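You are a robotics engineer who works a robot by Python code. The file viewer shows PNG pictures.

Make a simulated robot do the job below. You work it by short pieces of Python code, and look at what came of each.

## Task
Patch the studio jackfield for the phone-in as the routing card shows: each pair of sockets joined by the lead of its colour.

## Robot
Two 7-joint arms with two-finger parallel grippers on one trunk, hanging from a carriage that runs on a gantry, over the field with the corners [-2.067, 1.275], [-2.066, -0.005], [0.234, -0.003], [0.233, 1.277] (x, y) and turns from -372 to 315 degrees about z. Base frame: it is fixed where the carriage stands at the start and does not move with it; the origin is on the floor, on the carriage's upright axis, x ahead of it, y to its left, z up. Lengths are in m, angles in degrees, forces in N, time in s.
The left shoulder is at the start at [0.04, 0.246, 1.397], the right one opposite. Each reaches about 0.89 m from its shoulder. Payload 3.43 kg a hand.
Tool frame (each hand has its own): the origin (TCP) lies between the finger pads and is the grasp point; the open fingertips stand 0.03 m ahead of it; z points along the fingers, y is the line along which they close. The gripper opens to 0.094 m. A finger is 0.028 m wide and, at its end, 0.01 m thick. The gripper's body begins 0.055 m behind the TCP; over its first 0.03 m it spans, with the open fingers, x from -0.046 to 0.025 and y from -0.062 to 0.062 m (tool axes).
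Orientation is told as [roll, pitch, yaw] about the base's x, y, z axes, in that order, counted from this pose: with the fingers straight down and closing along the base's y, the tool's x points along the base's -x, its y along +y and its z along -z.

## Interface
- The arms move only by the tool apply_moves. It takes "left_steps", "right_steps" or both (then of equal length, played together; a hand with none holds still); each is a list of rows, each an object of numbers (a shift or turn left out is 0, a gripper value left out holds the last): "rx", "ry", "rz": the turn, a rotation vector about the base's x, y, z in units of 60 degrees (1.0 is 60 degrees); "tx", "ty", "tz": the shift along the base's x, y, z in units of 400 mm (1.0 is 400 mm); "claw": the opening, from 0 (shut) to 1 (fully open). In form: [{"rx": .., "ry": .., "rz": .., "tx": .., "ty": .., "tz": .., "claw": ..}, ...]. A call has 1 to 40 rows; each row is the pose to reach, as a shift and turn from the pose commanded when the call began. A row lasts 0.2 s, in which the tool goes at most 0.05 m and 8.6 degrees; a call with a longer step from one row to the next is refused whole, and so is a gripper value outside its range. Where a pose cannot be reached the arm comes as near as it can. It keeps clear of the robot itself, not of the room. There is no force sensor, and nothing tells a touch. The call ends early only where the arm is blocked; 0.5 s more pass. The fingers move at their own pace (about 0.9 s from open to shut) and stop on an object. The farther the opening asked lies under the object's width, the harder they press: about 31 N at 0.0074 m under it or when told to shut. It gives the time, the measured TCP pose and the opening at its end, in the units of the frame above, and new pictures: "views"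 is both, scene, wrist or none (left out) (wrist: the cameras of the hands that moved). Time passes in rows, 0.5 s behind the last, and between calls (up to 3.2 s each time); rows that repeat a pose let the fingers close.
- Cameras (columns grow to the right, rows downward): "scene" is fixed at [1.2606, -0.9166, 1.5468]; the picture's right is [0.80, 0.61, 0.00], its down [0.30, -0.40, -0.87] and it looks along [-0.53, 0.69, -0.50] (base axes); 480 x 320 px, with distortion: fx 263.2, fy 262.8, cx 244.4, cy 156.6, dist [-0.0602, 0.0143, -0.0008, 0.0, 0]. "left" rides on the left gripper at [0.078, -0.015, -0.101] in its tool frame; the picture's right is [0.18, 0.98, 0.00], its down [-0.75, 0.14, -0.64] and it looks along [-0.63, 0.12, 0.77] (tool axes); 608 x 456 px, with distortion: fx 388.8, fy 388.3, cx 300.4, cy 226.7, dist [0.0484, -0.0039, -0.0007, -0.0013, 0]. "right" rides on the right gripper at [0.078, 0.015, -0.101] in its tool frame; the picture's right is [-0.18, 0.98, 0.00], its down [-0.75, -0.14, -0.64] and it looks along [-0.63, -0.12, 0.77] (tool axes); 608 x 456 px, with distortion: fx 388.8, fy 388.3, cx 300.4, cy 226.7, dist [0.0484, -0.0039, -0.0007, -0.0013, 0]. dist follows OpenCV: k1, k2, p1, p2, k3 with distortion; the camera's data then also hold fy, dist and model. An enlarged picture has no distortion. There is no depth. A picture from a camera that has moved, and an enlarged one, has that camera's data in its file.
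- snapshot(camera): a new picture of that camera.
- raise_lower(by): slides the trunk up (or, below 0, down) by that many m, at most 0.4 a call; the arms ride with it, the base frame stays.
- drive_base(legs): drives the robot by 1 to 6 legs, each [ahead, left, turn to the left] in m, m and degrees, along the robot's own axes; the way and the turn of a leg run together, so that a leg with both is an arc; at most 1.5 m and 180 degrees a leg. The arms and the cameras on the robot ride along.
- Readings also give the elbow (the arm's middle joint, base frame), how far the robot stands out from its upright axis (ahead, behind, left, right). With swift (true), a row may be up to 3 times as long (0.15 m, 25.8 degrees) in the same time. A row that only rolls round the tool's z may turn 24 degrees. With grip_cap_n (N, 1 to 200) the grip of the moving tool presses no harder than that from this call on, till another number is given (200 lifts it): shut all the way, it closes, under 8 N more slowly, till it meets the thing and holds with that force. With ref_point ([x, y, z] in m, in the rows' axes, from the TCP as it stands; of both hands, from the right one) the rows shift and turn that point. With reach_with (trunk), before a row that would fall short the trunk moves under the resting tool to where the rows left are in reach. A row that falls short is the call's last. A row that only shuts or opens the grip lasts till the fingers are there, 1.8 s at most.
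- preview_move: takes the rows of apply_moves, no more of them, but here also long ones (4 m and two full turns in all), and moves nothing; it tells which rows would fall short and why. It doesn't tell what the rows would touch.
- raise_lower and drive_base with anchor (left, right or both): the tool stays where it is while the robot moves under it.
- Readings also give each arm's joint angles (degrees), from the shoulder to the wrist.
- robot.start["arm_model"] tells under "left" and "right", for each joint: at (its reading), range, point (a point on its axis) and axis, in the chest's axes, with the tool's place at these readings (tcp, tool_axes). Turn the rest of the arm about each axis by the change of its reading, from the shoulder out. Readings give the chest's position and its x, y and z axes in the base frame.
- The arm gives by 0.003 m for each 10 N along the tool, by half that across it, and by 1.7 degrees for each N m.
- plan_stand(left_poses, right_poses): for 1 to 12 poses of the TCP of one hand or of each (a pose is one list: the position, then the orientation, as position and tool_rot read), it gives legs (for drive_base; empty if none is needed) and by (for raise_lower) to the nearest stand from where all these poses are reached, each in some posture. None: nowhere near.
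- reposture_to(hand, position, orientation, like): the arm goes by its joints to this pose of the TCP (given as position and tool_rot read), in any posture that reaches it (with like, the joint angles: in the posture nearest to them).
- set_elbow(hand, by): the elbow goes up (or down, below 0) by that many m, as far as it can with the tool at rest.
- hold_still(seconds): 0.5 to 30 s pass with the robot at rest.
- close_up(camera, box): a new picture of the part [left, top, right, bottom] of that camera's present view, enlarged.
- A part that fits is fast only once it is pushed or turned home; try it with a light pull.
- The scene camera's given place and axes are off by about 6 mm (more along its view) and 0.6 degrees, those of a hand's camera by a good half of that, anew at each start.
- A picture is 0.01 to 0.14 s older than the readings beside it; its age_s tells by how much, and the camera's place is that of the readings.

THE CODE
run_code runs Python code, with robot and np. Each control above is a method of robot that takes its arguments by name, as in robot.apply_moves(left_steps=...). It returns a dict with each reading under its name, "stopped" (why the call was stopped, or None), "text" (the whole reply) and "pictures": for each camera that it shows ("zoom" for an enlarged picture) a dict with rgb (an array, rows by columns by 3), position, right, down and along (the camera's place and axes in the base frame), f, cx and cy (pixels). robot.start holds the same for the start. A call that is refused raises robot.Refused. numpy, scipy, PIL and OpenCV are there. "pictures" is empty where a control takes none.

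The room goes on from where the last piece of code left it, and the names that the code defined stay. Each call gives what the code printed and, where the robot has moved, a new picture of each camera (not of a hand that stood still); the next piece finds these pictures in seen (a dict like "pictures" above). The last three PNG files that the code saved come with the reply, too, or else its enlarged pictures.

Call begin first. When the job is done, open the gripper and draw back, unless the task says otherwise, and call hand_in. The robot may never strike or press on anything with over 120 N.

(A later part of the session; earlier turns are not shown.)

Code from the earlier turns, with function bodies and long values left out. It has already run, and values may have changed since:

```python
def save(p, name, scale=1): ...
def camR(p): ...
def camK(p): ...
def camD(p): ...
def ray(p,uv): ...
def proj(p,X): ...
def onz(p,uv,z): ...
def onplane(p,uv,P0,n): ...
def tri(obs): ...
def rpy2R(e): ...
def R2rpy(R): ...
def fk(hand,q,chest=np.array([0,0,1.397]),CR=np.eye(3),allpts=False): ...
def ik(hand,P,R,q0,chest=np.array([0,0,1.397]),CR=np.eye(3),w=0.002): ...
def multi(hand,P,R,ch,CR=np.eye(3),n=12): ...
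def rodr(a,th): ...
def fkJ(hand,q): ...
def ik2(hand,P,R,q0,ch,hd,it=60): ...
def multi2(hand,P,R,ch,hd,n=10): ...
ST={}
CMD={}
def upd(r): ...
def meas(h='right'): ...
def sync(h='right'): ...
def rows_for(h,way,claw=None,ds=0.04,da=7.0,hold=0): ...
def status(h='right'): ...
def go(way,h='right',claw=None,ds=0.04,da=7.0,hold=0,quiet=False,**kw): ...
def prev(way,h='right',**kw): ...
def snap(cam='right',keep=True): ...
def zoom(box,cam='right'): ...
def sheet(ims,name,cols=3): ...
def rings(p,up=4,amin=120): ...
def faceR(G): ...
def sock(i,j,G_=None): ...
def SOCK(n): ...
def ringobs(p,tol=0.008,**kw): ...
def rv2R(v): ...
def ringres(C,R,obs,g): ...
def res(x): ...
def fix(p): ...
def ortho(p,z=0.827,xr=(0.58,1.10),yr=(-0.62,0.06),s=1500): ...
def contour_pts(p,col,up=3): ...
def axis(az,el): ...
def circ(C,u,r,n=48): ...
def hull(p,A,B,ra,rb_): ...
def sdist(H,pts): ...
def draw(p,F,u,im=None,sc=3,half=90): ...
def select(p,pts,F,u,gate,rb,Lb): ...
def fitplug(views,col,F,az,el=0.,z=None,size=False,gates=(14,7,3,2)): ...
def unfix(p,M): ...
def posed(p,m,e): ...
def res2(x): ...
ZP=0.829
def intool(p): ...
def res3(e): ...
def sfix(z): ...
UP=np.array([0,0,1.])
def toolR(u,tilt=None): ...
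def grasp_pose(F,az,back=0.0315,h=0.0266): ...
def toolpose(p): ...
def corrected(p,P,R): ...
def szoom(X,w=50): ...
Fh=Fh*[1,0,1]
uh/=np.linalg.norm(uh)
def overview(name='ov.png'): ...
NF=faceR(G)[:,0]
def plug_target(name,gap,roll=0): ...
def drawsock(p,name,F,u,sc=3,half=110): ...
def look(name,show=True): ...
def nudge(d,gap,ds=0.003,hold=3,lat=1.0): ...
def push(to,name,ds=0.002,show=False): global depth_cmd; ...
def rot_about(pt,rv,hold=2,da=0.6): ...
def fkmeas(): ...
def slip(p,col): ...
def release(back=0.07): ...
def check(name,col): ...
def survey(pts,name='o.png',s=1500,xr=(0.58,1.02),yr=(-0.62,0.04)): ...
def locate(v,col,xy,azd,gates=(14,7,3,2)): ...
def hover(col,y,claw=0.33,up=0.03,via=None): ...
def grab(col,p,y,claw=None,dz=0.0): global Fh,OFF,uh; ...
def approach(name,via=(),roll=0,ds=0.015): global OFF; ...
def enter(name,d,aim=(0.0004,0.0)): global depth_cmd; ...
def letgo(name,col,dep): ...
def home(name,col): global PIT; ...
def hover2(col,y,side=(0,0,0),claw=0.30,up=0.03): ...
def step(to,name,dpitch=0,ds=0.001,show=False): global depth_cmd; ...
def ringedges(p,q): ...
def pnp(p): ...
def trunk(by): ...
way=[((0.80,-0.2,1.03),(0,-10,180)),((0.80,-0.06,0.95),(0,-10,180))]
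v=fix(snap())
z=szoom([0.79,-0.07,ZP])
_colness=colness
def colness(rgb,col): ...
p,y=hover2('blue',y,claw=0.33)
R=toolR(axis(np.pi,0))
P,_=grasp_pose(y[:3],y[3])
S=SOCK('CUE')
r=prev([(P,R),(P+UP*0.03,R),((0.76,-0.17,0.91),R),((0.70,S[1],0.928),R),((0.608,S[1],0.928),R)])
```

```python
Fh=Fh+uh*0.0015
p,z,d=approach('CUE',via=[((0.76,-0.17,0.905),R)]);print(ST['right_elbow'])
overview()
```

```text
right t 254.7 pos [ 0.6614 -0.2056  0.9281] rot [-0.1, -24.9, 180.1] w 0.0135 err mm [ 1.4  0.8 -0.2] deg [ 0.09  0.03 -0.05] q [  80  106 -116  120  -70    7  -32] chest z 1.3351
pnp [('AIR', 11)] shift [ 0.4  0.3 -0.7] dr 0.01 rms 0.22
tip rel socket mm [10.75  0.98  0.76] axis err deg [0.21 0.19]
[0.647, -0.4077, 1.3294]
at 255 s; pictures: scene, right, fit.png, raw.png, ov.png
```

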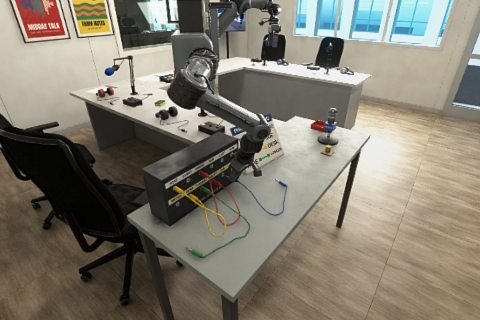

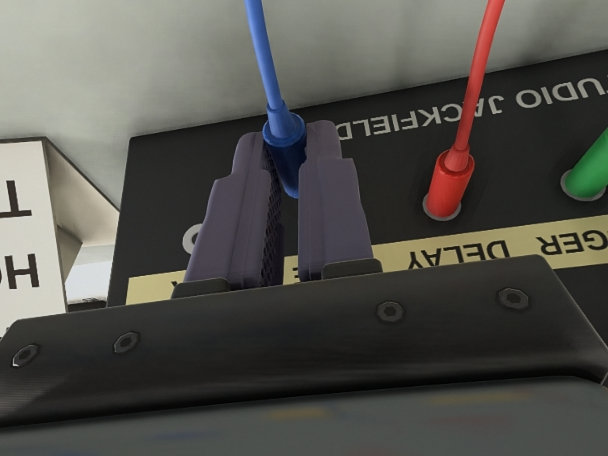

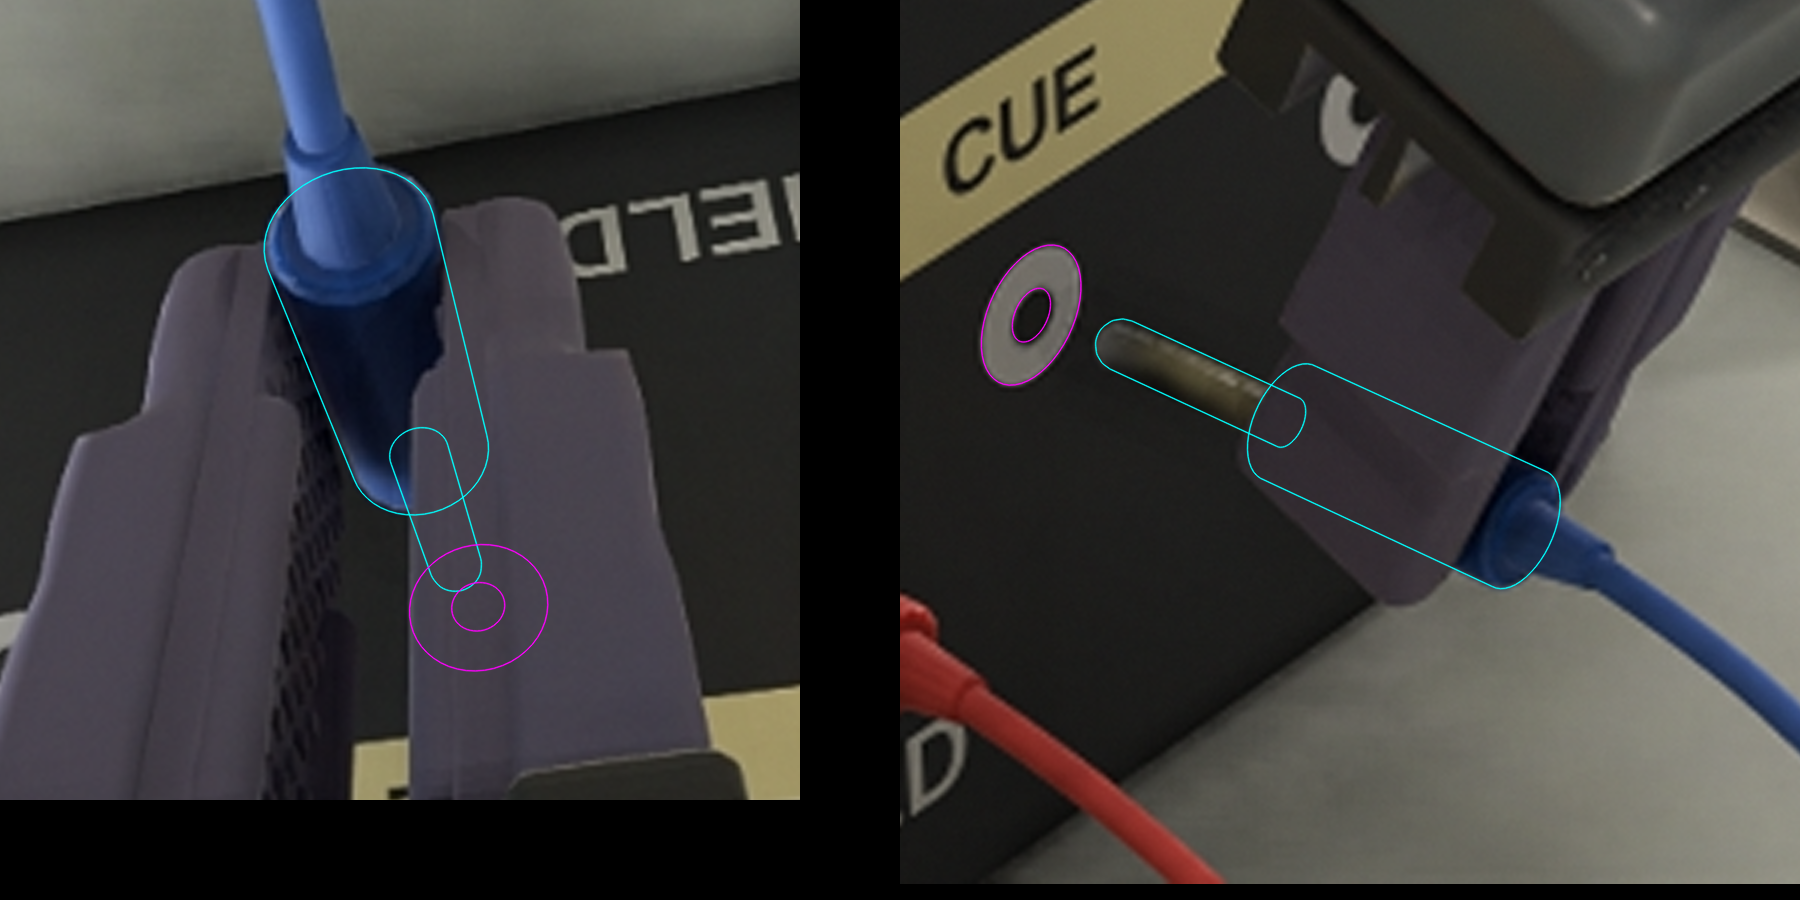

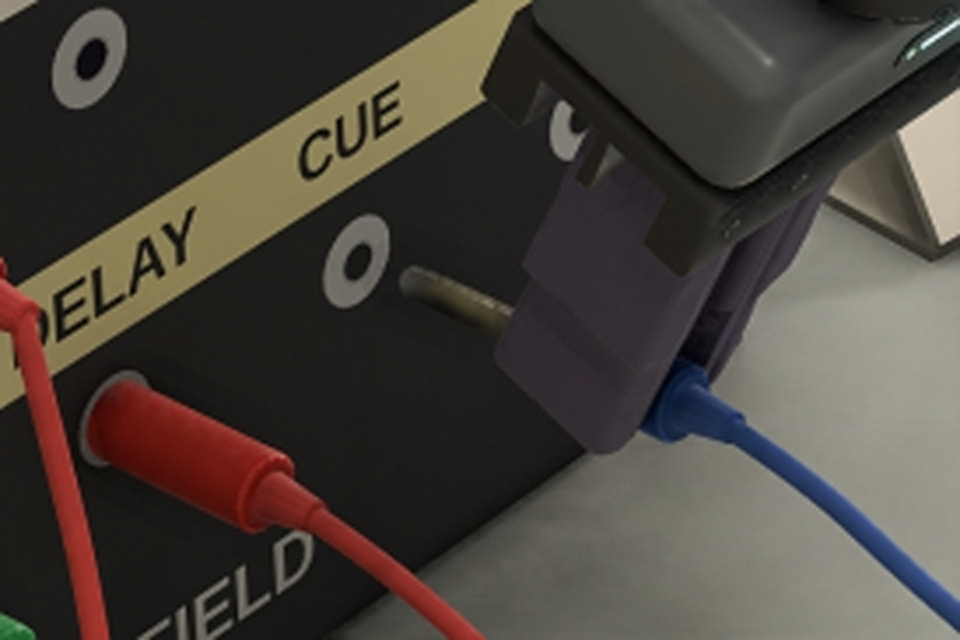

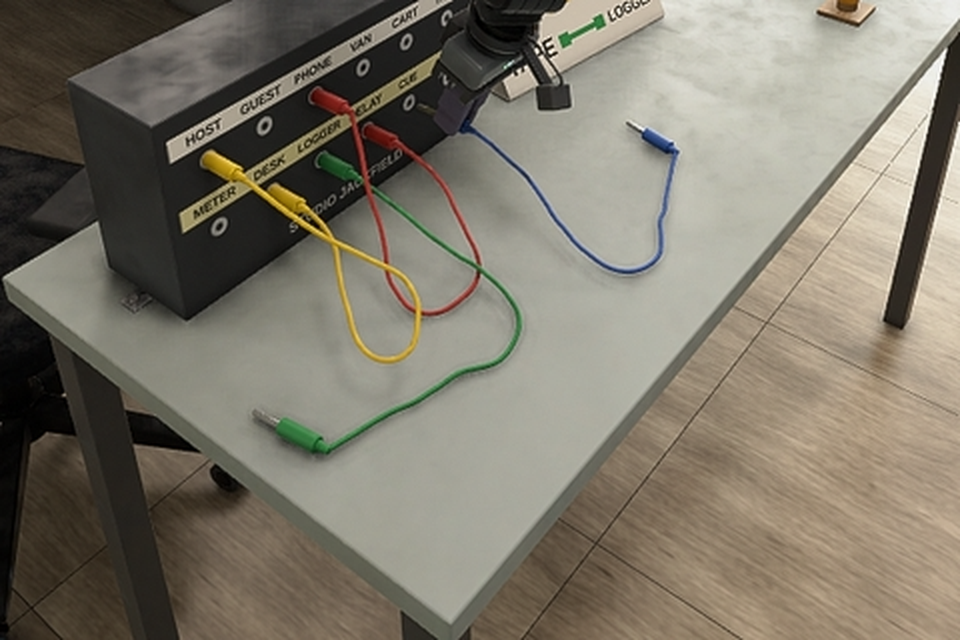

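```python
Pc,Rc=CMD['right'];r=prev([(Pc-NF*0.055,Rc)],ds=0.01)
if 'every row' in r['text']:
    p,z,d=enter('CUE',d,(0.0004,0.0));print('slip',slip(p,'blue'))
```

```text
6 every row is in reach
right t 256.2 pos [ 0.6516 -0.2079  0.9257] rot [-0.1, -24.9, 180.1] w 0.0135 err mm [ 1.4 -0.9 -1.8] deg [ 0.09  0.03 -0.05] q [  80  106 -117  122  -69    6  -31] chest z 1.3351
pnp [('AIR', 16)] shift [-0.5 -0.3  0.6] dr -0.03 rms 0.24
tip rel socket mm [-0.17 -0.13 -0.16] axis err deg [0.13 0.11]
right t 257.7 pos [ 0.6417 -0.207   0.9274] rot [-0.1, -24.9, 180.1] w 0.0135 err mm [-0.7 -0.3 -0.2] deg [ 0.09  0.03 -0.05] q [  79  107 -117  123  -68    5  -30] chest z 1.3351
pnp [('AIR', 20)] shift [-0.3  0.1  0.7] dr 0.01 rms 0.17
tip rel socket mm [-8.03  0.2  -0.04] axis err deg [0.2  0.07]
slip -0.8105814061193684
at 258 s; pictures: scene, right, fit.png, raw.png
```

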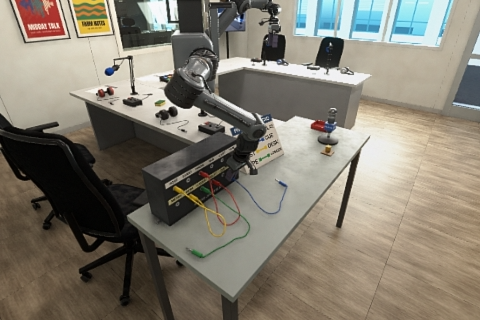

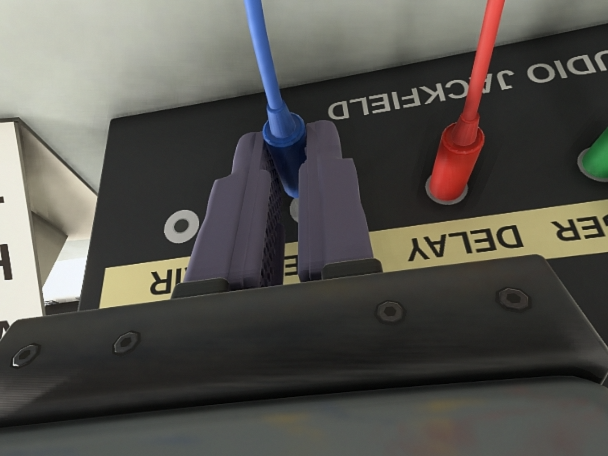

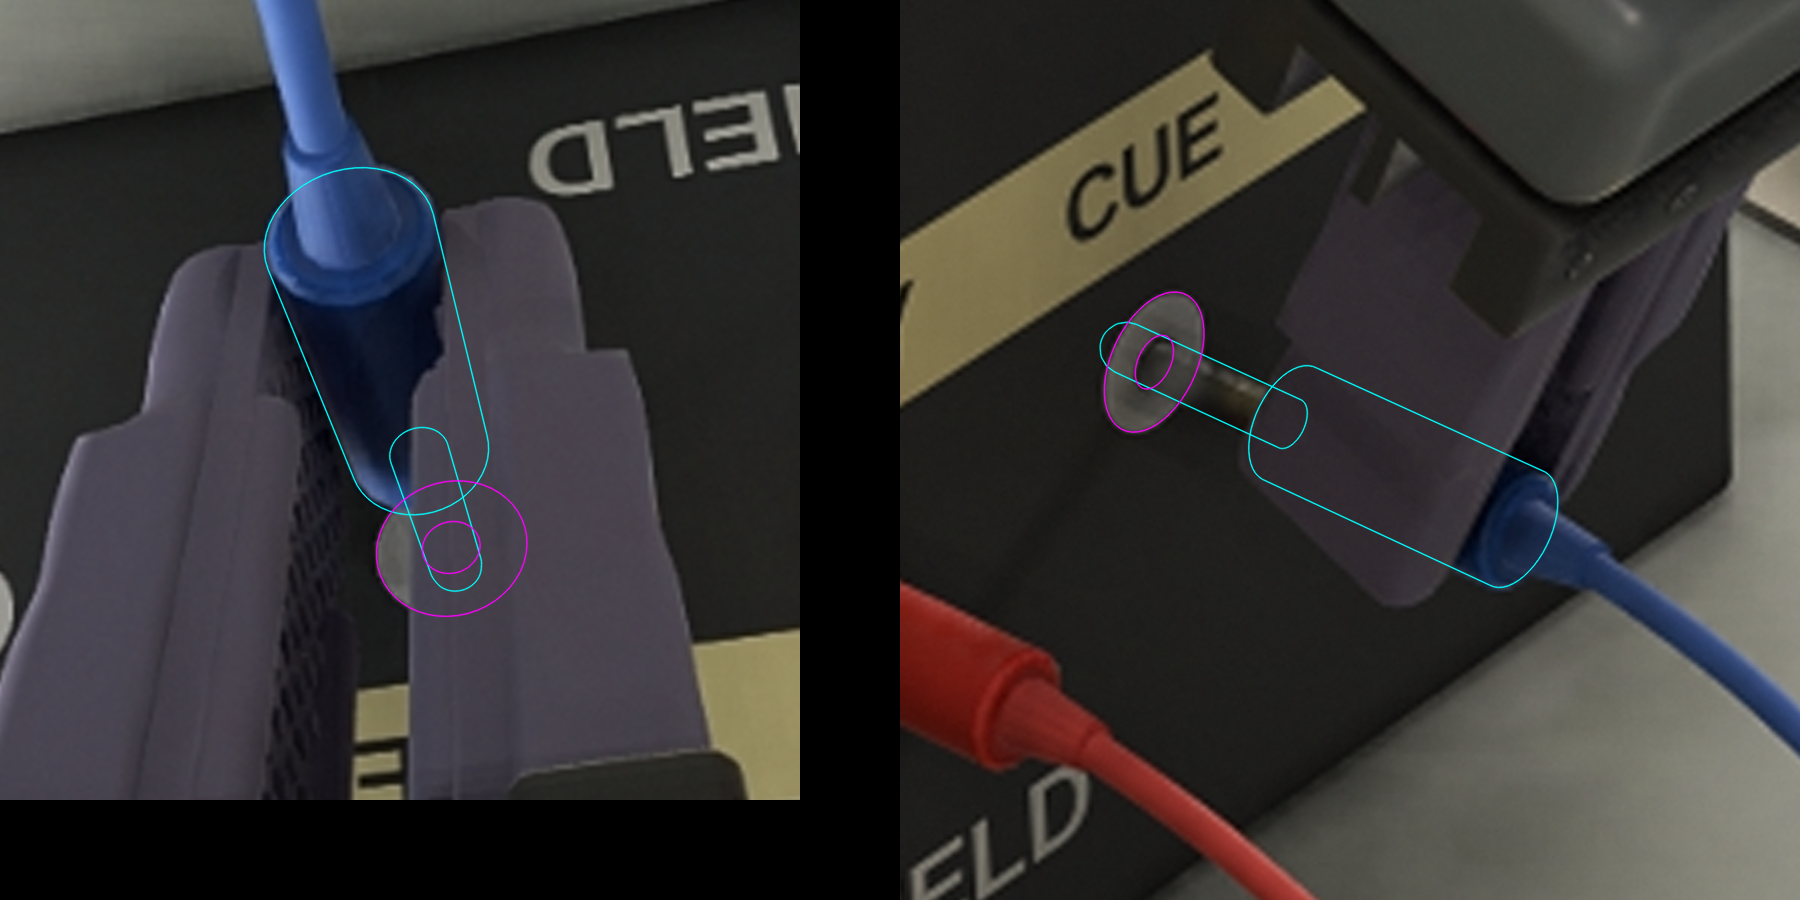

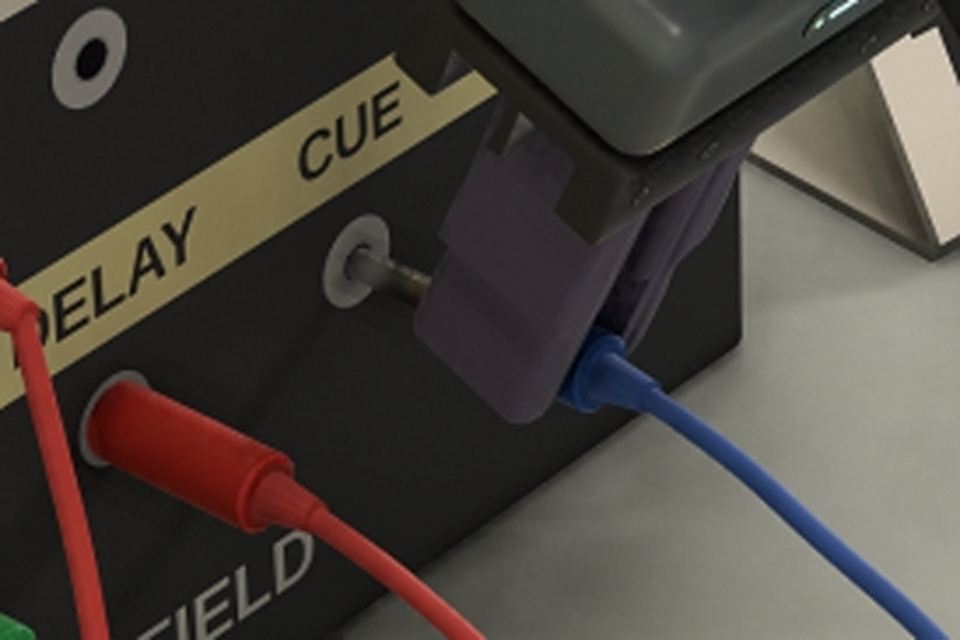

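```python
dep=home('CUE','blue');print(dep)
if dep: letgo('CUE','blue',dep)
```

```text
pnp [('AIR', 24)] shift [-0.6 -1.   0.3] dr 0.02 rms 0.18
tip rel socket mm [-13.89   0.11   0.4 ] axis err deg [0.04 0.14]
   commanded depth 17.0 lag mm 3.11 q [  79  107 -118  124  -68    4  -30]
   slip -0.72
pnp [('AIR', 24)] shift [0.3 0.6 0.1] dr -0.04 rms 0.22
tip rel socket mm [-20.06   0.61  -0.11] axis err deg [-0.    0.18]
   commanded depth 26.0 lag mm 5.94 q [  78  107 -118  125  -67    4  -29]
   slip -0.9
pnp [('AIR', 24)] shift [-0.5 -0.6  0.4] dr -0.0 rms 0.21
tip rel socket mm [-26.87   0.48   0.01] axis err deg [0.16 0.12]
   commanded depth 33.0 lag mm 6.13 q [  78  108 -118  126  -67    3  -29]
   slip -0.8
pnp [('AIR', 24)] shift [0.1 0.8 0.5] dr 0.06 rms 0.23
tip rel socket mm [-29.58  -0.14   0.63] axis err deg [0.09 0.07]
   commanded depth 37.0 lag mm 7.42 q [  78  108 -118  127  -66    2  -29]
   slip -0.83
pnp [('AIR', 24)] shift [-0.2  0.1  0.5] dr -0.01 rms 0.17
tip rel socket mm [-30.64   0.48  -0.01] axis err deg [0.02 0.16]
   commanded depth 39.5 lag mm 8.86 q [  77  108 -118  127  -66    2  -29]
   slip -0.84
0.030640431921957596
pnp [('AIR', 24)] shift [ 0.6  0.7 -0.4] dr 0.03 rms 0.22
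tip rel socket mm [-29.91   0.07   0.43] axis err deg [-0.05  0.31]
   commanded depth 27.8 lag mm -2.07 q [  77  108 -118  127  -67    3  -29]
pnp [('AIR', 24)] shift [0.1 0.4 0.2] dr 0.0 rms 0.19
tip rel socket mm [-30.3    0.3    0.15] axis err deg [-0.    0.06]
   commanded depth 30.9 lag mm 0.64 q [  77  108 -118  127  -66    3  -29]
right t 269.6 pos [ 0.6791 -0.2062  0.9894] rot [-0.2, -24.9, -179.8] w 0.0306 err mm [ 0.3  0.4 -1.4] deg [0.18 0.03 0.  ] q [ 67 109 -93 124 -77  14 -30] chest z 1.3308
CUE shoulder stands off the face by mm 0.42 320
at 270 s; pictures: scene, right, fit.png, raw.png, ov.png
```

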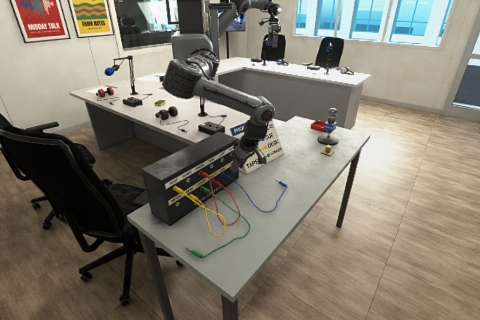

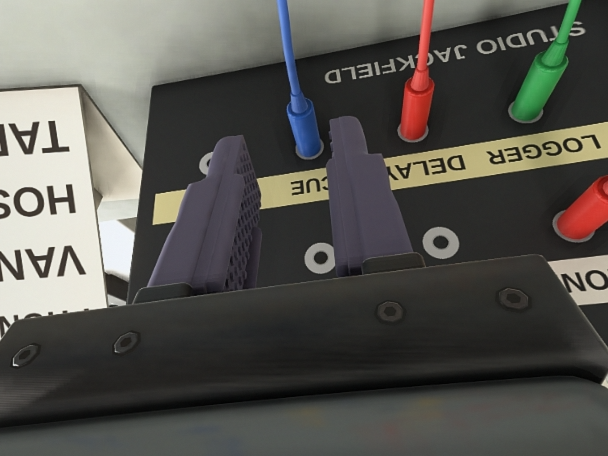

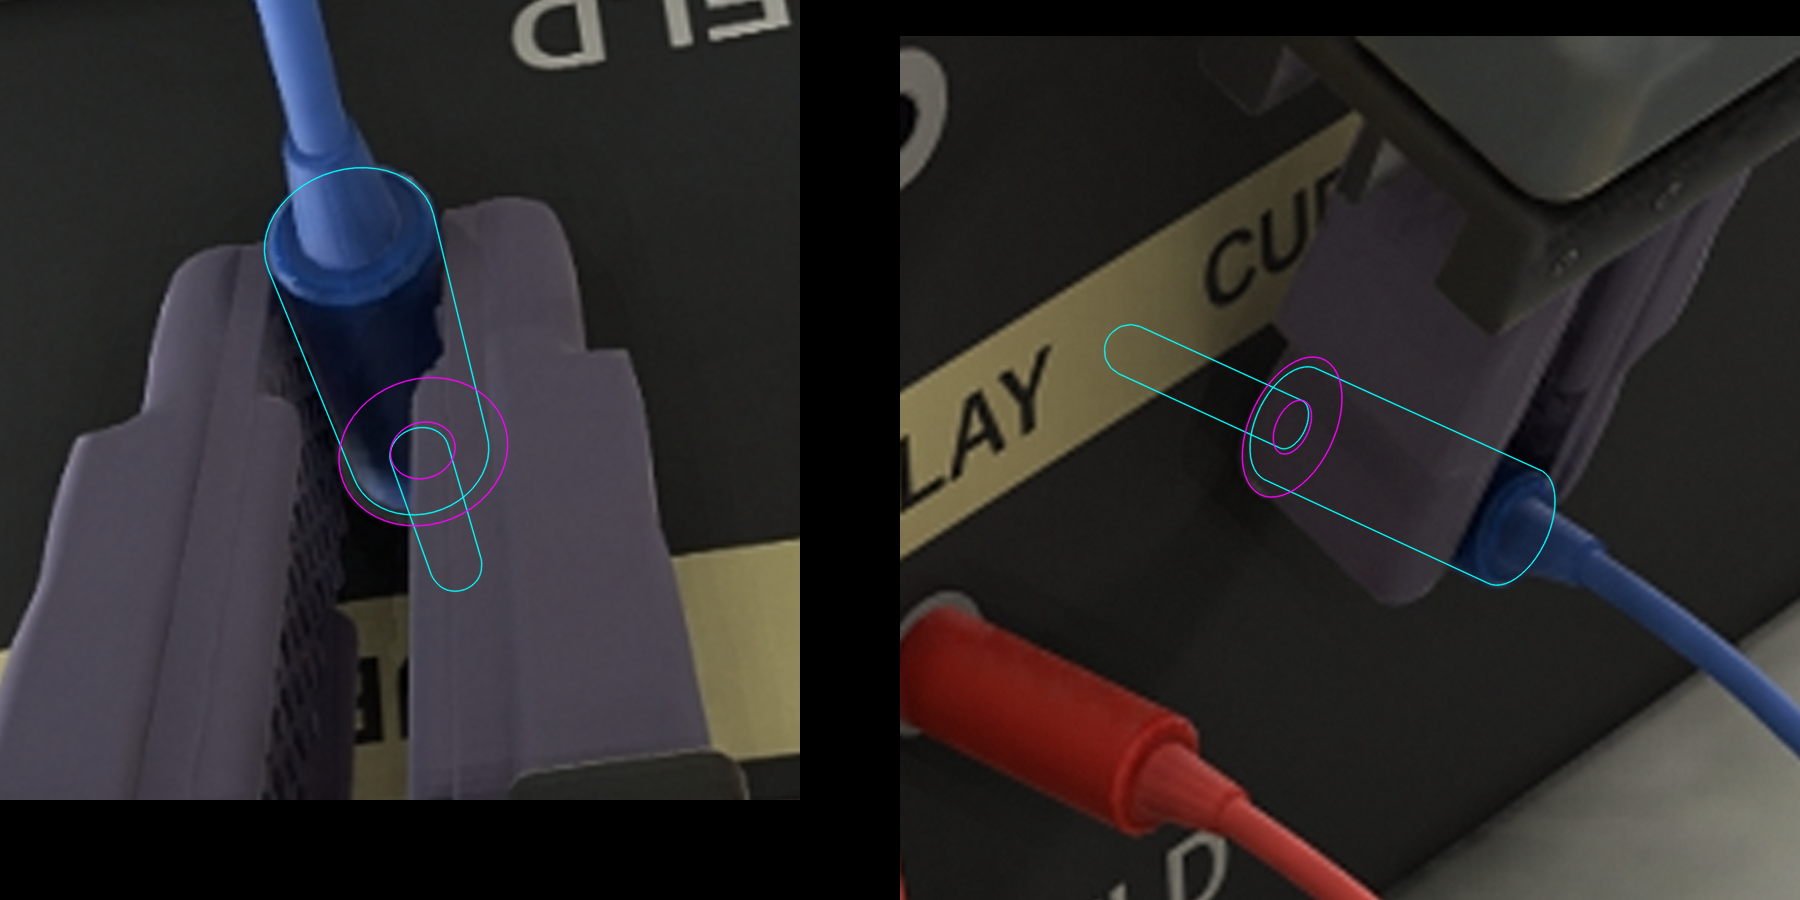

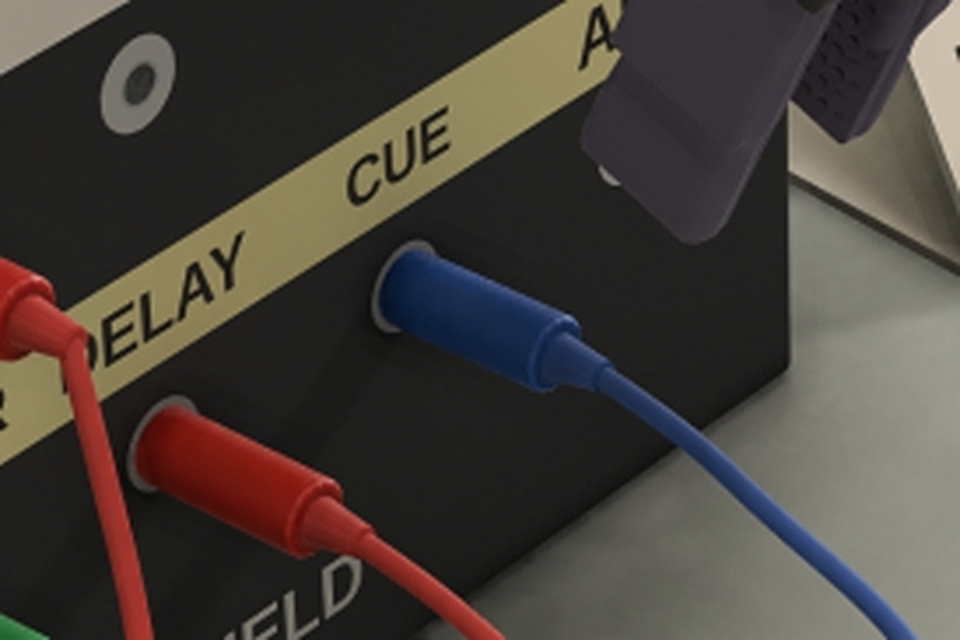

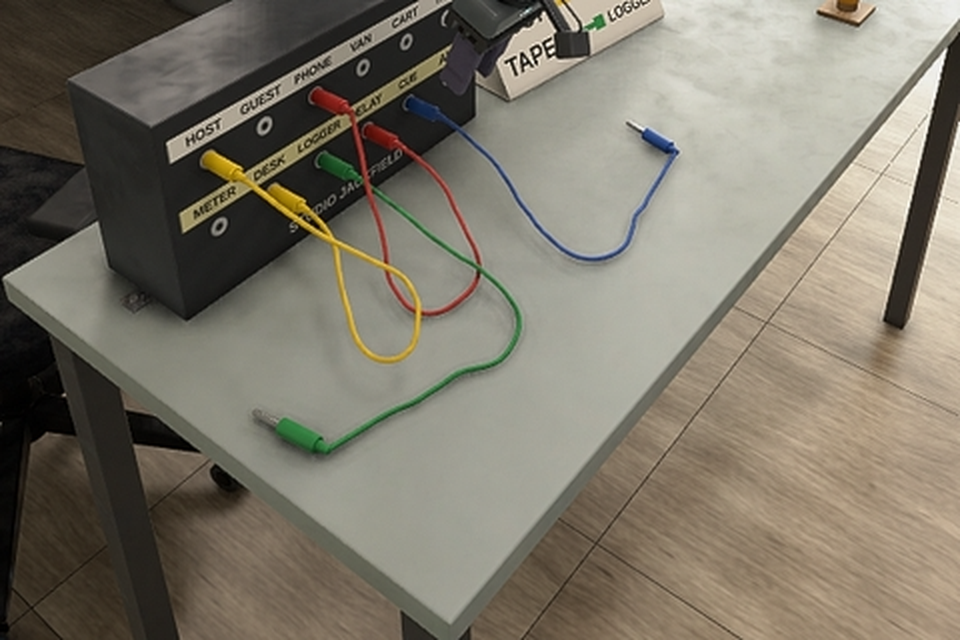

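```python
z=szoom([0.785,-0.01,ZP],40);y=locate(z,'blue',(0.768,-0.006),168,(20,14,7,3,2));save(draw(z,y[:3],axis(y[3],0),half=100),'fit.png')
P,Rg=grasp_pose(y[:3],y[3]);S=SOCK('VAN');R=toolR(axis(np.pi,0))
r=prev([(P+[0.04,0,0.16],Rg),(P,Rg),(P+UP*0.03,Rg),((0.78,-0.12,0.98),R),((0.76,S[1],1.02),R),((0.70,S[1],1.003),R),((0.608,S[1],1.003),R)])
```

```text
plug blue [ 0.7671 -0.011 ] az 169.1 rms 0.85 [237]
26 right hand would fall short: row 18, 19, 20, 21, 22, 23, 24, 25, 26 (row 18: joint 5 at its end (1 is at the shoulder); short by 0.033 m and 0.0 degrees; another posture of the arm reaches the last pose; with reach_with the robot looks for a place from which the rows are in reach)
at 270 s; pictures: scene, fit.png
```

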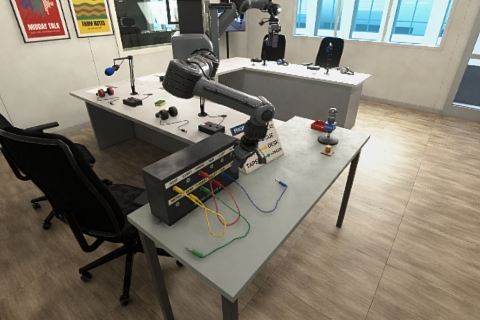

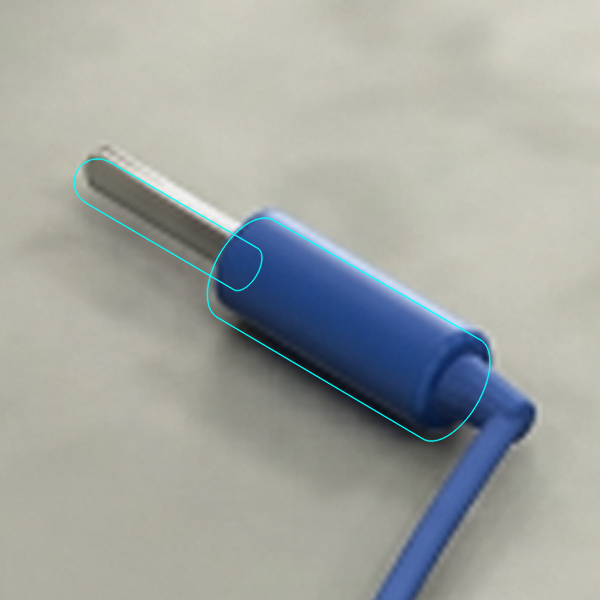

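```python
ch=np.array(ST['chest position']);hd=47.9
pts=[('now',CMD['right'][0],R),('free',np.array([0.78,-0.15,1.02]),R),('aboveB2',P+[0.02,0,0.10],Rg),('B2',P,Rg),('mid',np.array([0.78,-0.12,0.98]),R),('VAN',np.array([0.62,S[1],1.003]),R),('TAPE',np.array([0.62,SOCK('TAPE')[1],1.003]),R)]
for n,X,RR in pts:
    print(n)
    for q0 in ([0,120,-60,120,-40,25,-35],[-20,120,-10,120,-40,25,-15],[-40,130,-40,120,0,25,-15],[80,100,-110,120,-60,10,-30]):
        q,e,mg,pp=ik2('right',X,RR,q0,ch,hd,100);print('   ',q.round(0),round(e,4),round(mg),pp[3].round(2))
```

```text
now
    [  8. 117. -55. 126. -48.  22. -24.] 0.0001 18 [ 0.68 -0.35  1.46]
    [  8. 117. -55. 126. -48.  22. -24.] 0.0001 18 [ 0.68 -0.35  1.46]
    [  8. 117. -55. 126. -48.  22. -24.] 0.0001 18 [ 0.68 -0.35  1.46]
    [  8. 117. -56. 126. -48.  22. -24.] 0.0 18 [ 0.68 -0.35  1.46]
free
    [-16. 118. -24. 110. -52.  36. -23.] 0.0 29 [ 0.72 -0.29  1.46]
    [-16. 118. -24. 110. -52.  36. -23.] 0.0 29 [ 0.72 -0.29  1.46]
    [-16. 118. -24. 110. -52.  36. -23.] 0.0 29 [ 0.72 -0.29  1.46]
    [-16. 118. -24. 110. -52.  36. -23.] 0.0 29 [ 0.72 -0.29  1.46]
aboveB2
    [-55. 126.   7.  96. -34.  39.   4.] 0.0001 11 [ 0.77 -0.18  1.42]
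    [-55. 126.   7.  96. -34.  39.   4.] 0.0001 11 [ 0.77 -0.18  1.42]
    [-55. 126.   7.  96. -34.  39.   4.] 0.0001 11 [ 0.77 -0.18  1.42]
    [  94.   72. -118.   90.  -71.   25.  -14.] 0.0001 13 [ 0.77 -0.25  1.32]
B2
    [  73.   67. -110.   84.  -60.   21.  -15.] 0.0 24 [ 0.77 -0.22  1.27]
    [-66. 133.   6.  91. -12.  35.  13.] 0.0831 0 [ 0.78 -0.13  1.4 ]
    [-66. 133.   6.  91. -12.  35.  13.] 0.0831 0 [ 0.78 -0.13  1.4 ]
    [  73.   67. -110.   84.  -60.   21.  -15.] 0.0 24 [ 0.77 -0.22  1.27]
mid
    [-31. 115. -11. 107. -50.  32. -19.] 0.0 32 [ 0.74 -0.27  1.43]
    [-31. 115. -11. 107. -50.  32. -19.] 0.0 32 [ 0.74 -0.27  1.43]
    [-31. 115. -11. 107. -50.  32. -19.] 0.0 32 [ 0.74 -0.27  1.43]
    [ 80.  88. -99. 102. -84.  18. -30.] 0.001 0 [ 0.72 -0.33  1.32]
VAN
    [ 20. 126. -77. 134. -43.  18. -33.] 0.0001 10 [ 0.63 -0.37  1.5 ]
    [ 20. 126. -77. 134. -43.  18. -33.] 0.0001 10 [ 0.63 -0.37  1.5 ]
    [ 19. 126. -77. 134. -43.  18. -33.] 0.0 10 [ 0.63 -0.37  1.5 ]
    [ 20. 126. -77. 134. -44.  18. -33.] 0.0 10 [ 0.62 -0.37  1.5 ]
TAPE
    [  6. 114. -45. 139. -49.  15.  -8.] 0.0001 5 [ 0.69 -0.34  1.45]
    [  6. 114. -45. 139. -49.  15.  -8.] 0.0001 5 [ 0.69 -0.34  1.45]
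    [  6. 114. -45. 139. -49.  15.  -8.] 0.0001 5 [ 0.69 -0.34  1.45]
    [  7. 114. -46. 139. -50.  15.  -9.] 0.0 5 [ 0.69 -0.34  1.45]
at 270 s; pictures: none, as the robot has not moved
```

```python
go([((0.76,-0.22,1.10),R)],hold=1)
q,e,mg,pp=ik2('right',np.array([0.78,-0.17,1.10]),R,[-16,118,-24,110,-52,36,-23],ch,hd,100);print(q.round(0),e,mg)
qa=np.array(ST['right_joint angles'])
for t in np.linspace(0,1,6):
    CRm=np.array(ST['chest axes']).T;a,b,c=fk('right',qa+(q-qa)*t,ch,CRm,True);print(a.round(3),R2rpy(b).round(0),c[3].round(2))
```

```text
right t 271.0 pos [ 0.76   -0.2179  1.0982] rot [-0.2, -24.9, -179.8] w 0.0306 err mm [ 0.   2.1 -1.8] deg [ 0.18 -0.1   0.12] q [ 33 114 -51 113 -84  33 -39] chest z 1.3307
[ -2. 126. -32. 113. -57.  44. -26.] 3.983007433177696e-05 20.58804311485808
[ 0.759 -0.218  1.099] [  -0.  -25. -180.] [ 0.65 -0.38  1.44]
[ 0.765 -0.214  1.101] [ -0. -24. 179.] [ 0.65 -0.37  1.46]
[ 0.771 -0.207  1.103] [ -0. -24. 178.] [ 0.65 -0.36  1.48]
[ 0.776 -0.197  1.103] [ -0. -24. 178.] [ 0.66 -0.34  1.49]
[ 0.78  -0.184  1.103] [ -0. -24. 179.] [ 0.67 -0.32  1.51]
[ 0.78  -0.169  1.1  ] [  -0.  -25. -180.] [ 0.68 -0.3   1.52]
at 271 s; pictures: scene, right
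```

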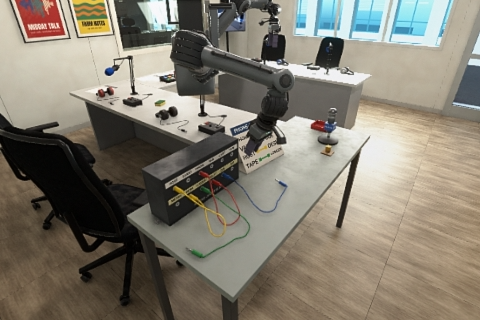

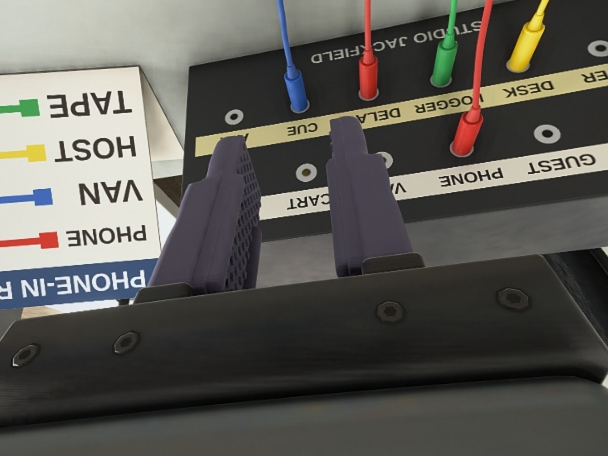

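```python
r=upd(robot.reposture_to(hand='right',position=[0.78,-0.17,1.10],orientation=[0,-25,180],like=[float(a) for a in q]));print(r['stopped'])
CMD['right']=(np.array([0.78,-0.17,1.10]),R);status()
go([((0.80,-0.10,1.0),R)],hold=1)
trunk(-0.065)
r=prev([(P+[0.04,0,0.16],Rg),(P,Rg),(P+UP*0.03,Rg),((0.78,-0.12,0.98),R),((0.76,S[1],1.02),R),((0.70,S[1],1.003),R),((0.608,S[1],1.003),R)])
```

```text
None
right t 272.9 pos [ 0.7814 -0.171   1.1002] rot [-0.2, -25.0, -179.9] w 0.0306 err mm [ 1.4 -1.   0.2] deg [0.18 0.   0.02] q [ -1 125 -32 113 -58  44 -27] chest z 1.3332
right t 274.3 pos [ 0.7988 -0.0988  1.0019] rot [-0.1, -25.0, -179.9] w 0.0306 err mm [-1.2  1.2  1.9] deg [0.09 0.   0.06] q [-34 116  -4 104 -54  35 -20] chest z 1.3332
None [0.2349, 0.0007, 1.2674] [-19.9, 119.7, -11.0, 107.8, -58.9, 40.9, -19.8] [0.7988, -0.0988, 1.0016] [-0.1, -24.9, -179.9]
22 every row is in reach
at 276 s; pictures: scene, right, left
```

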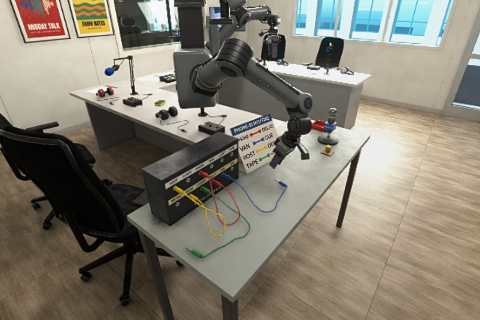

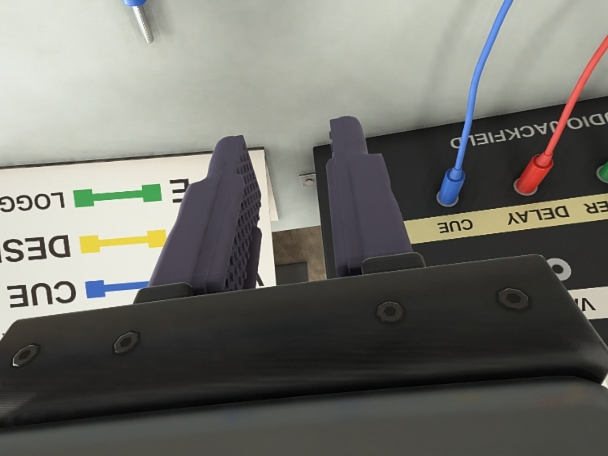

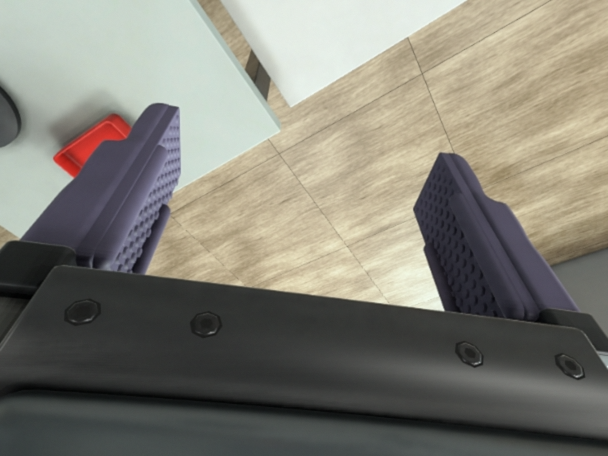

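```python
OFF=np.zeros(3);y[1]+=0.003
p,y=hover2('blue',y,claw=0.33)
```

```text
right t 279.9 pos [ 0.7984 -0.0145  0.8851] rot [0.1, -25.0, 168.9] w 0.0306 err mm [ 0.3 -0.5 -0.5] deg [-0.09  0.02 -0.17] q [-57 121  14  99 -40  34   2] chest z 1.2674
plug blue [ 0.7685 -0.009 ] az 167.1 rms 0.59 [281]
at 280 s; pictures: scene, right, fit.png
```

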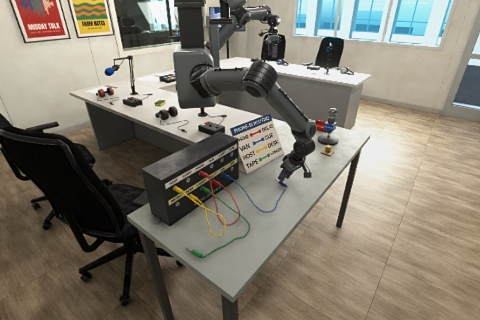

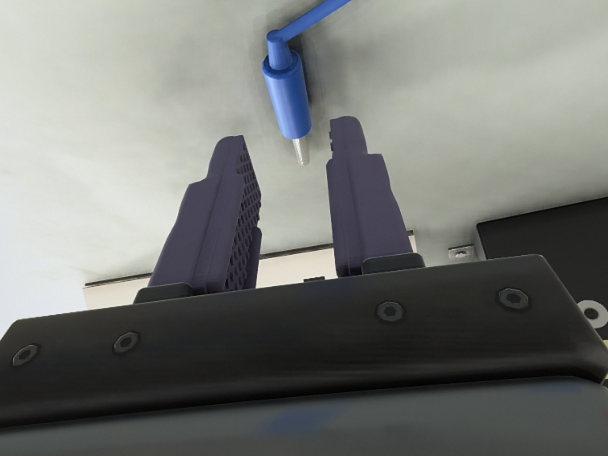

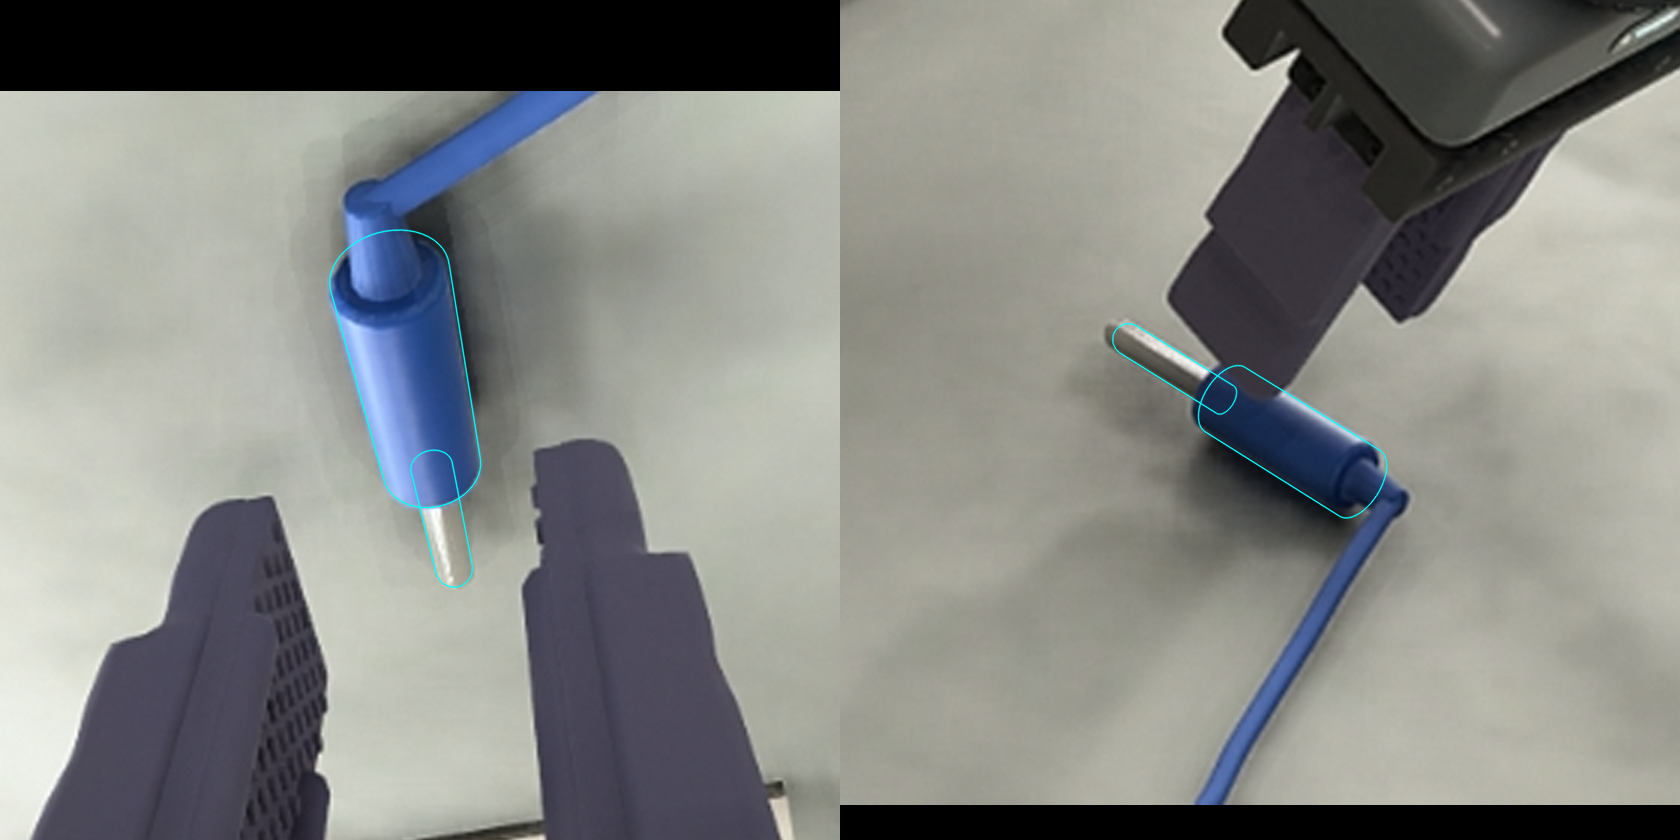

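```python
trunk(-0.035)
p=fix(snap());y=locate(p,'blue',y[:2],np.degrees(y[3]),(7,3,2))
grab('blue',p,y)
```

```text
None [0.2338, 0.0001, 1.2325] [-49.5, 119.5, 11.7, 102.0, -45.4, 35.5, 1.8] [0.7968, -0.0133, 0.8863] [0.1, -25.0, 168.9]
plug blue [ 0.7688 -0.0088] az 167.1 rms 0.58 [283]
plug blue [ 0.7675 -0.0085] az 165.9 rms 0.73 [270]
plug blue [ 0.7659 -0.0088] az 166.2 rms 0.81 [261]
left to go mm [-1.7  0.9 -0.7]
right t 285.3 pos [ 0.8005 -0.0173  0.8555] rot [0.1, -25.1, 166.9] w 0.0132 err mm [ 1.3 -1.6 -0.7] deg [-0.07  0.12 -0.12] q [-56 119  13  99 -41  34   3] chest z 1.2325
Fh [-0.0186 -0.      0.0389] uh [-0.9056 -0.      0.4242] slip 1.0483839178427259 w 0.0132
at 286 s; pictures: scene, right, left, fit.png
```

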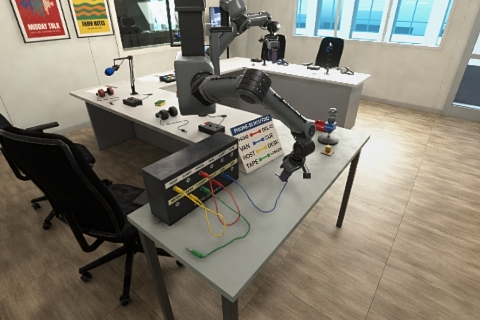

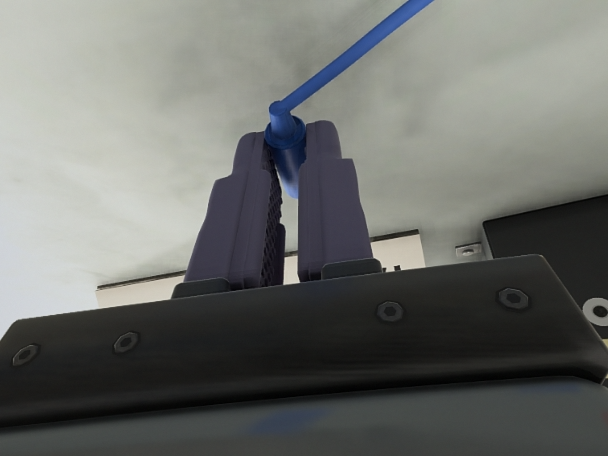

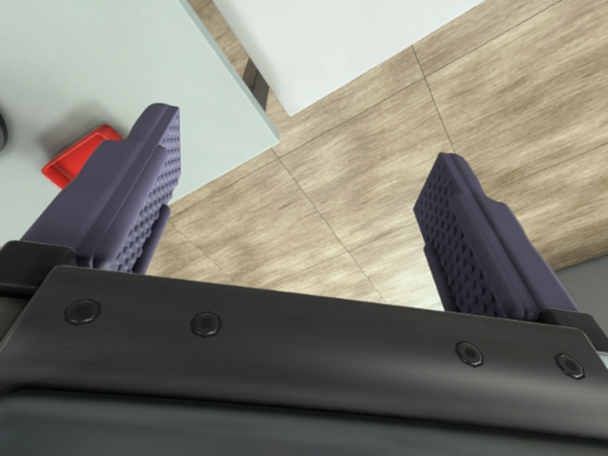

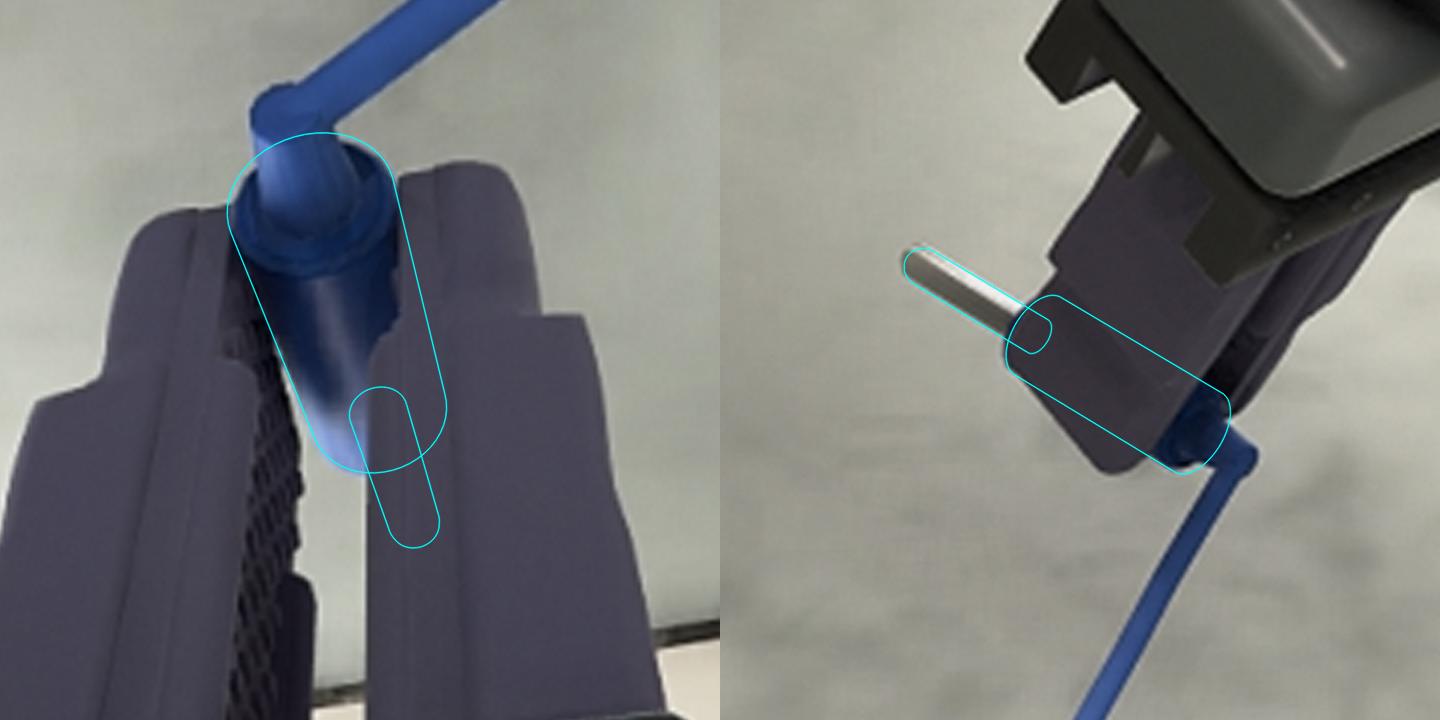

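```python
Fh=Fh+uh*0.0007
go([((0.78,-0.12,0.99),R),((0.77,-0.19,1.03),R)],ds=0.015,da=4,hold=1)
trunk(0.10)
p=fix(snap());OFF=CMD['right'][0]-toolpose(p)[0];print(OFF)
p,z,d=approach('VAN',via=[((0.755,SOCK('VAN')[1],1.03),R)]);print(ST['right_elbow'])
overview()
```

```text
right t 290.1 pos [ 0.7696 -0.1901  1.0286] rot [0.1, -25.4, 179.9] w 0.0132 err mm [-0.4 -0.1 -1.4] deg [-0.09  0.4  -0.06] q [  6 128 -37 115 -63  46 -31] chest z 1.2325
None [0.2349, -0.0001, 1.332] [-0.5, 115.7, -37.7, 111.5, -58.5, 33.8, -29.4] [0.7695, -0.1902, 1.0284] [0.1, -25.1, 179.9]
[0.0006 0.0012 0.0005]
right t 296.1 pos [ 0.663  -0.2712  1.0058] rot [0.0, -25.1, 179.9] w 0.0132 err mm [-1.  -1.7  1.1] deg [-0.    0.   -0.21] q [ 11 125 -69 127 -41  24 -33] chest z 1.3321
pnp [('GUEST', 22), ('CART', 12), ('AIR', 24), ('TAPE', 24)] shift [-0.1  0.2  0.1] dr 0.03 rms 0.21
tip rel socket mm [8.97 0.16 1.37] axis err deg [ 0.22 -0.12]
[0.6485, -0.3467, 1.5033]
at 296 s; pictures: scene, right, left, fit.png, raw.png, ov.png
```

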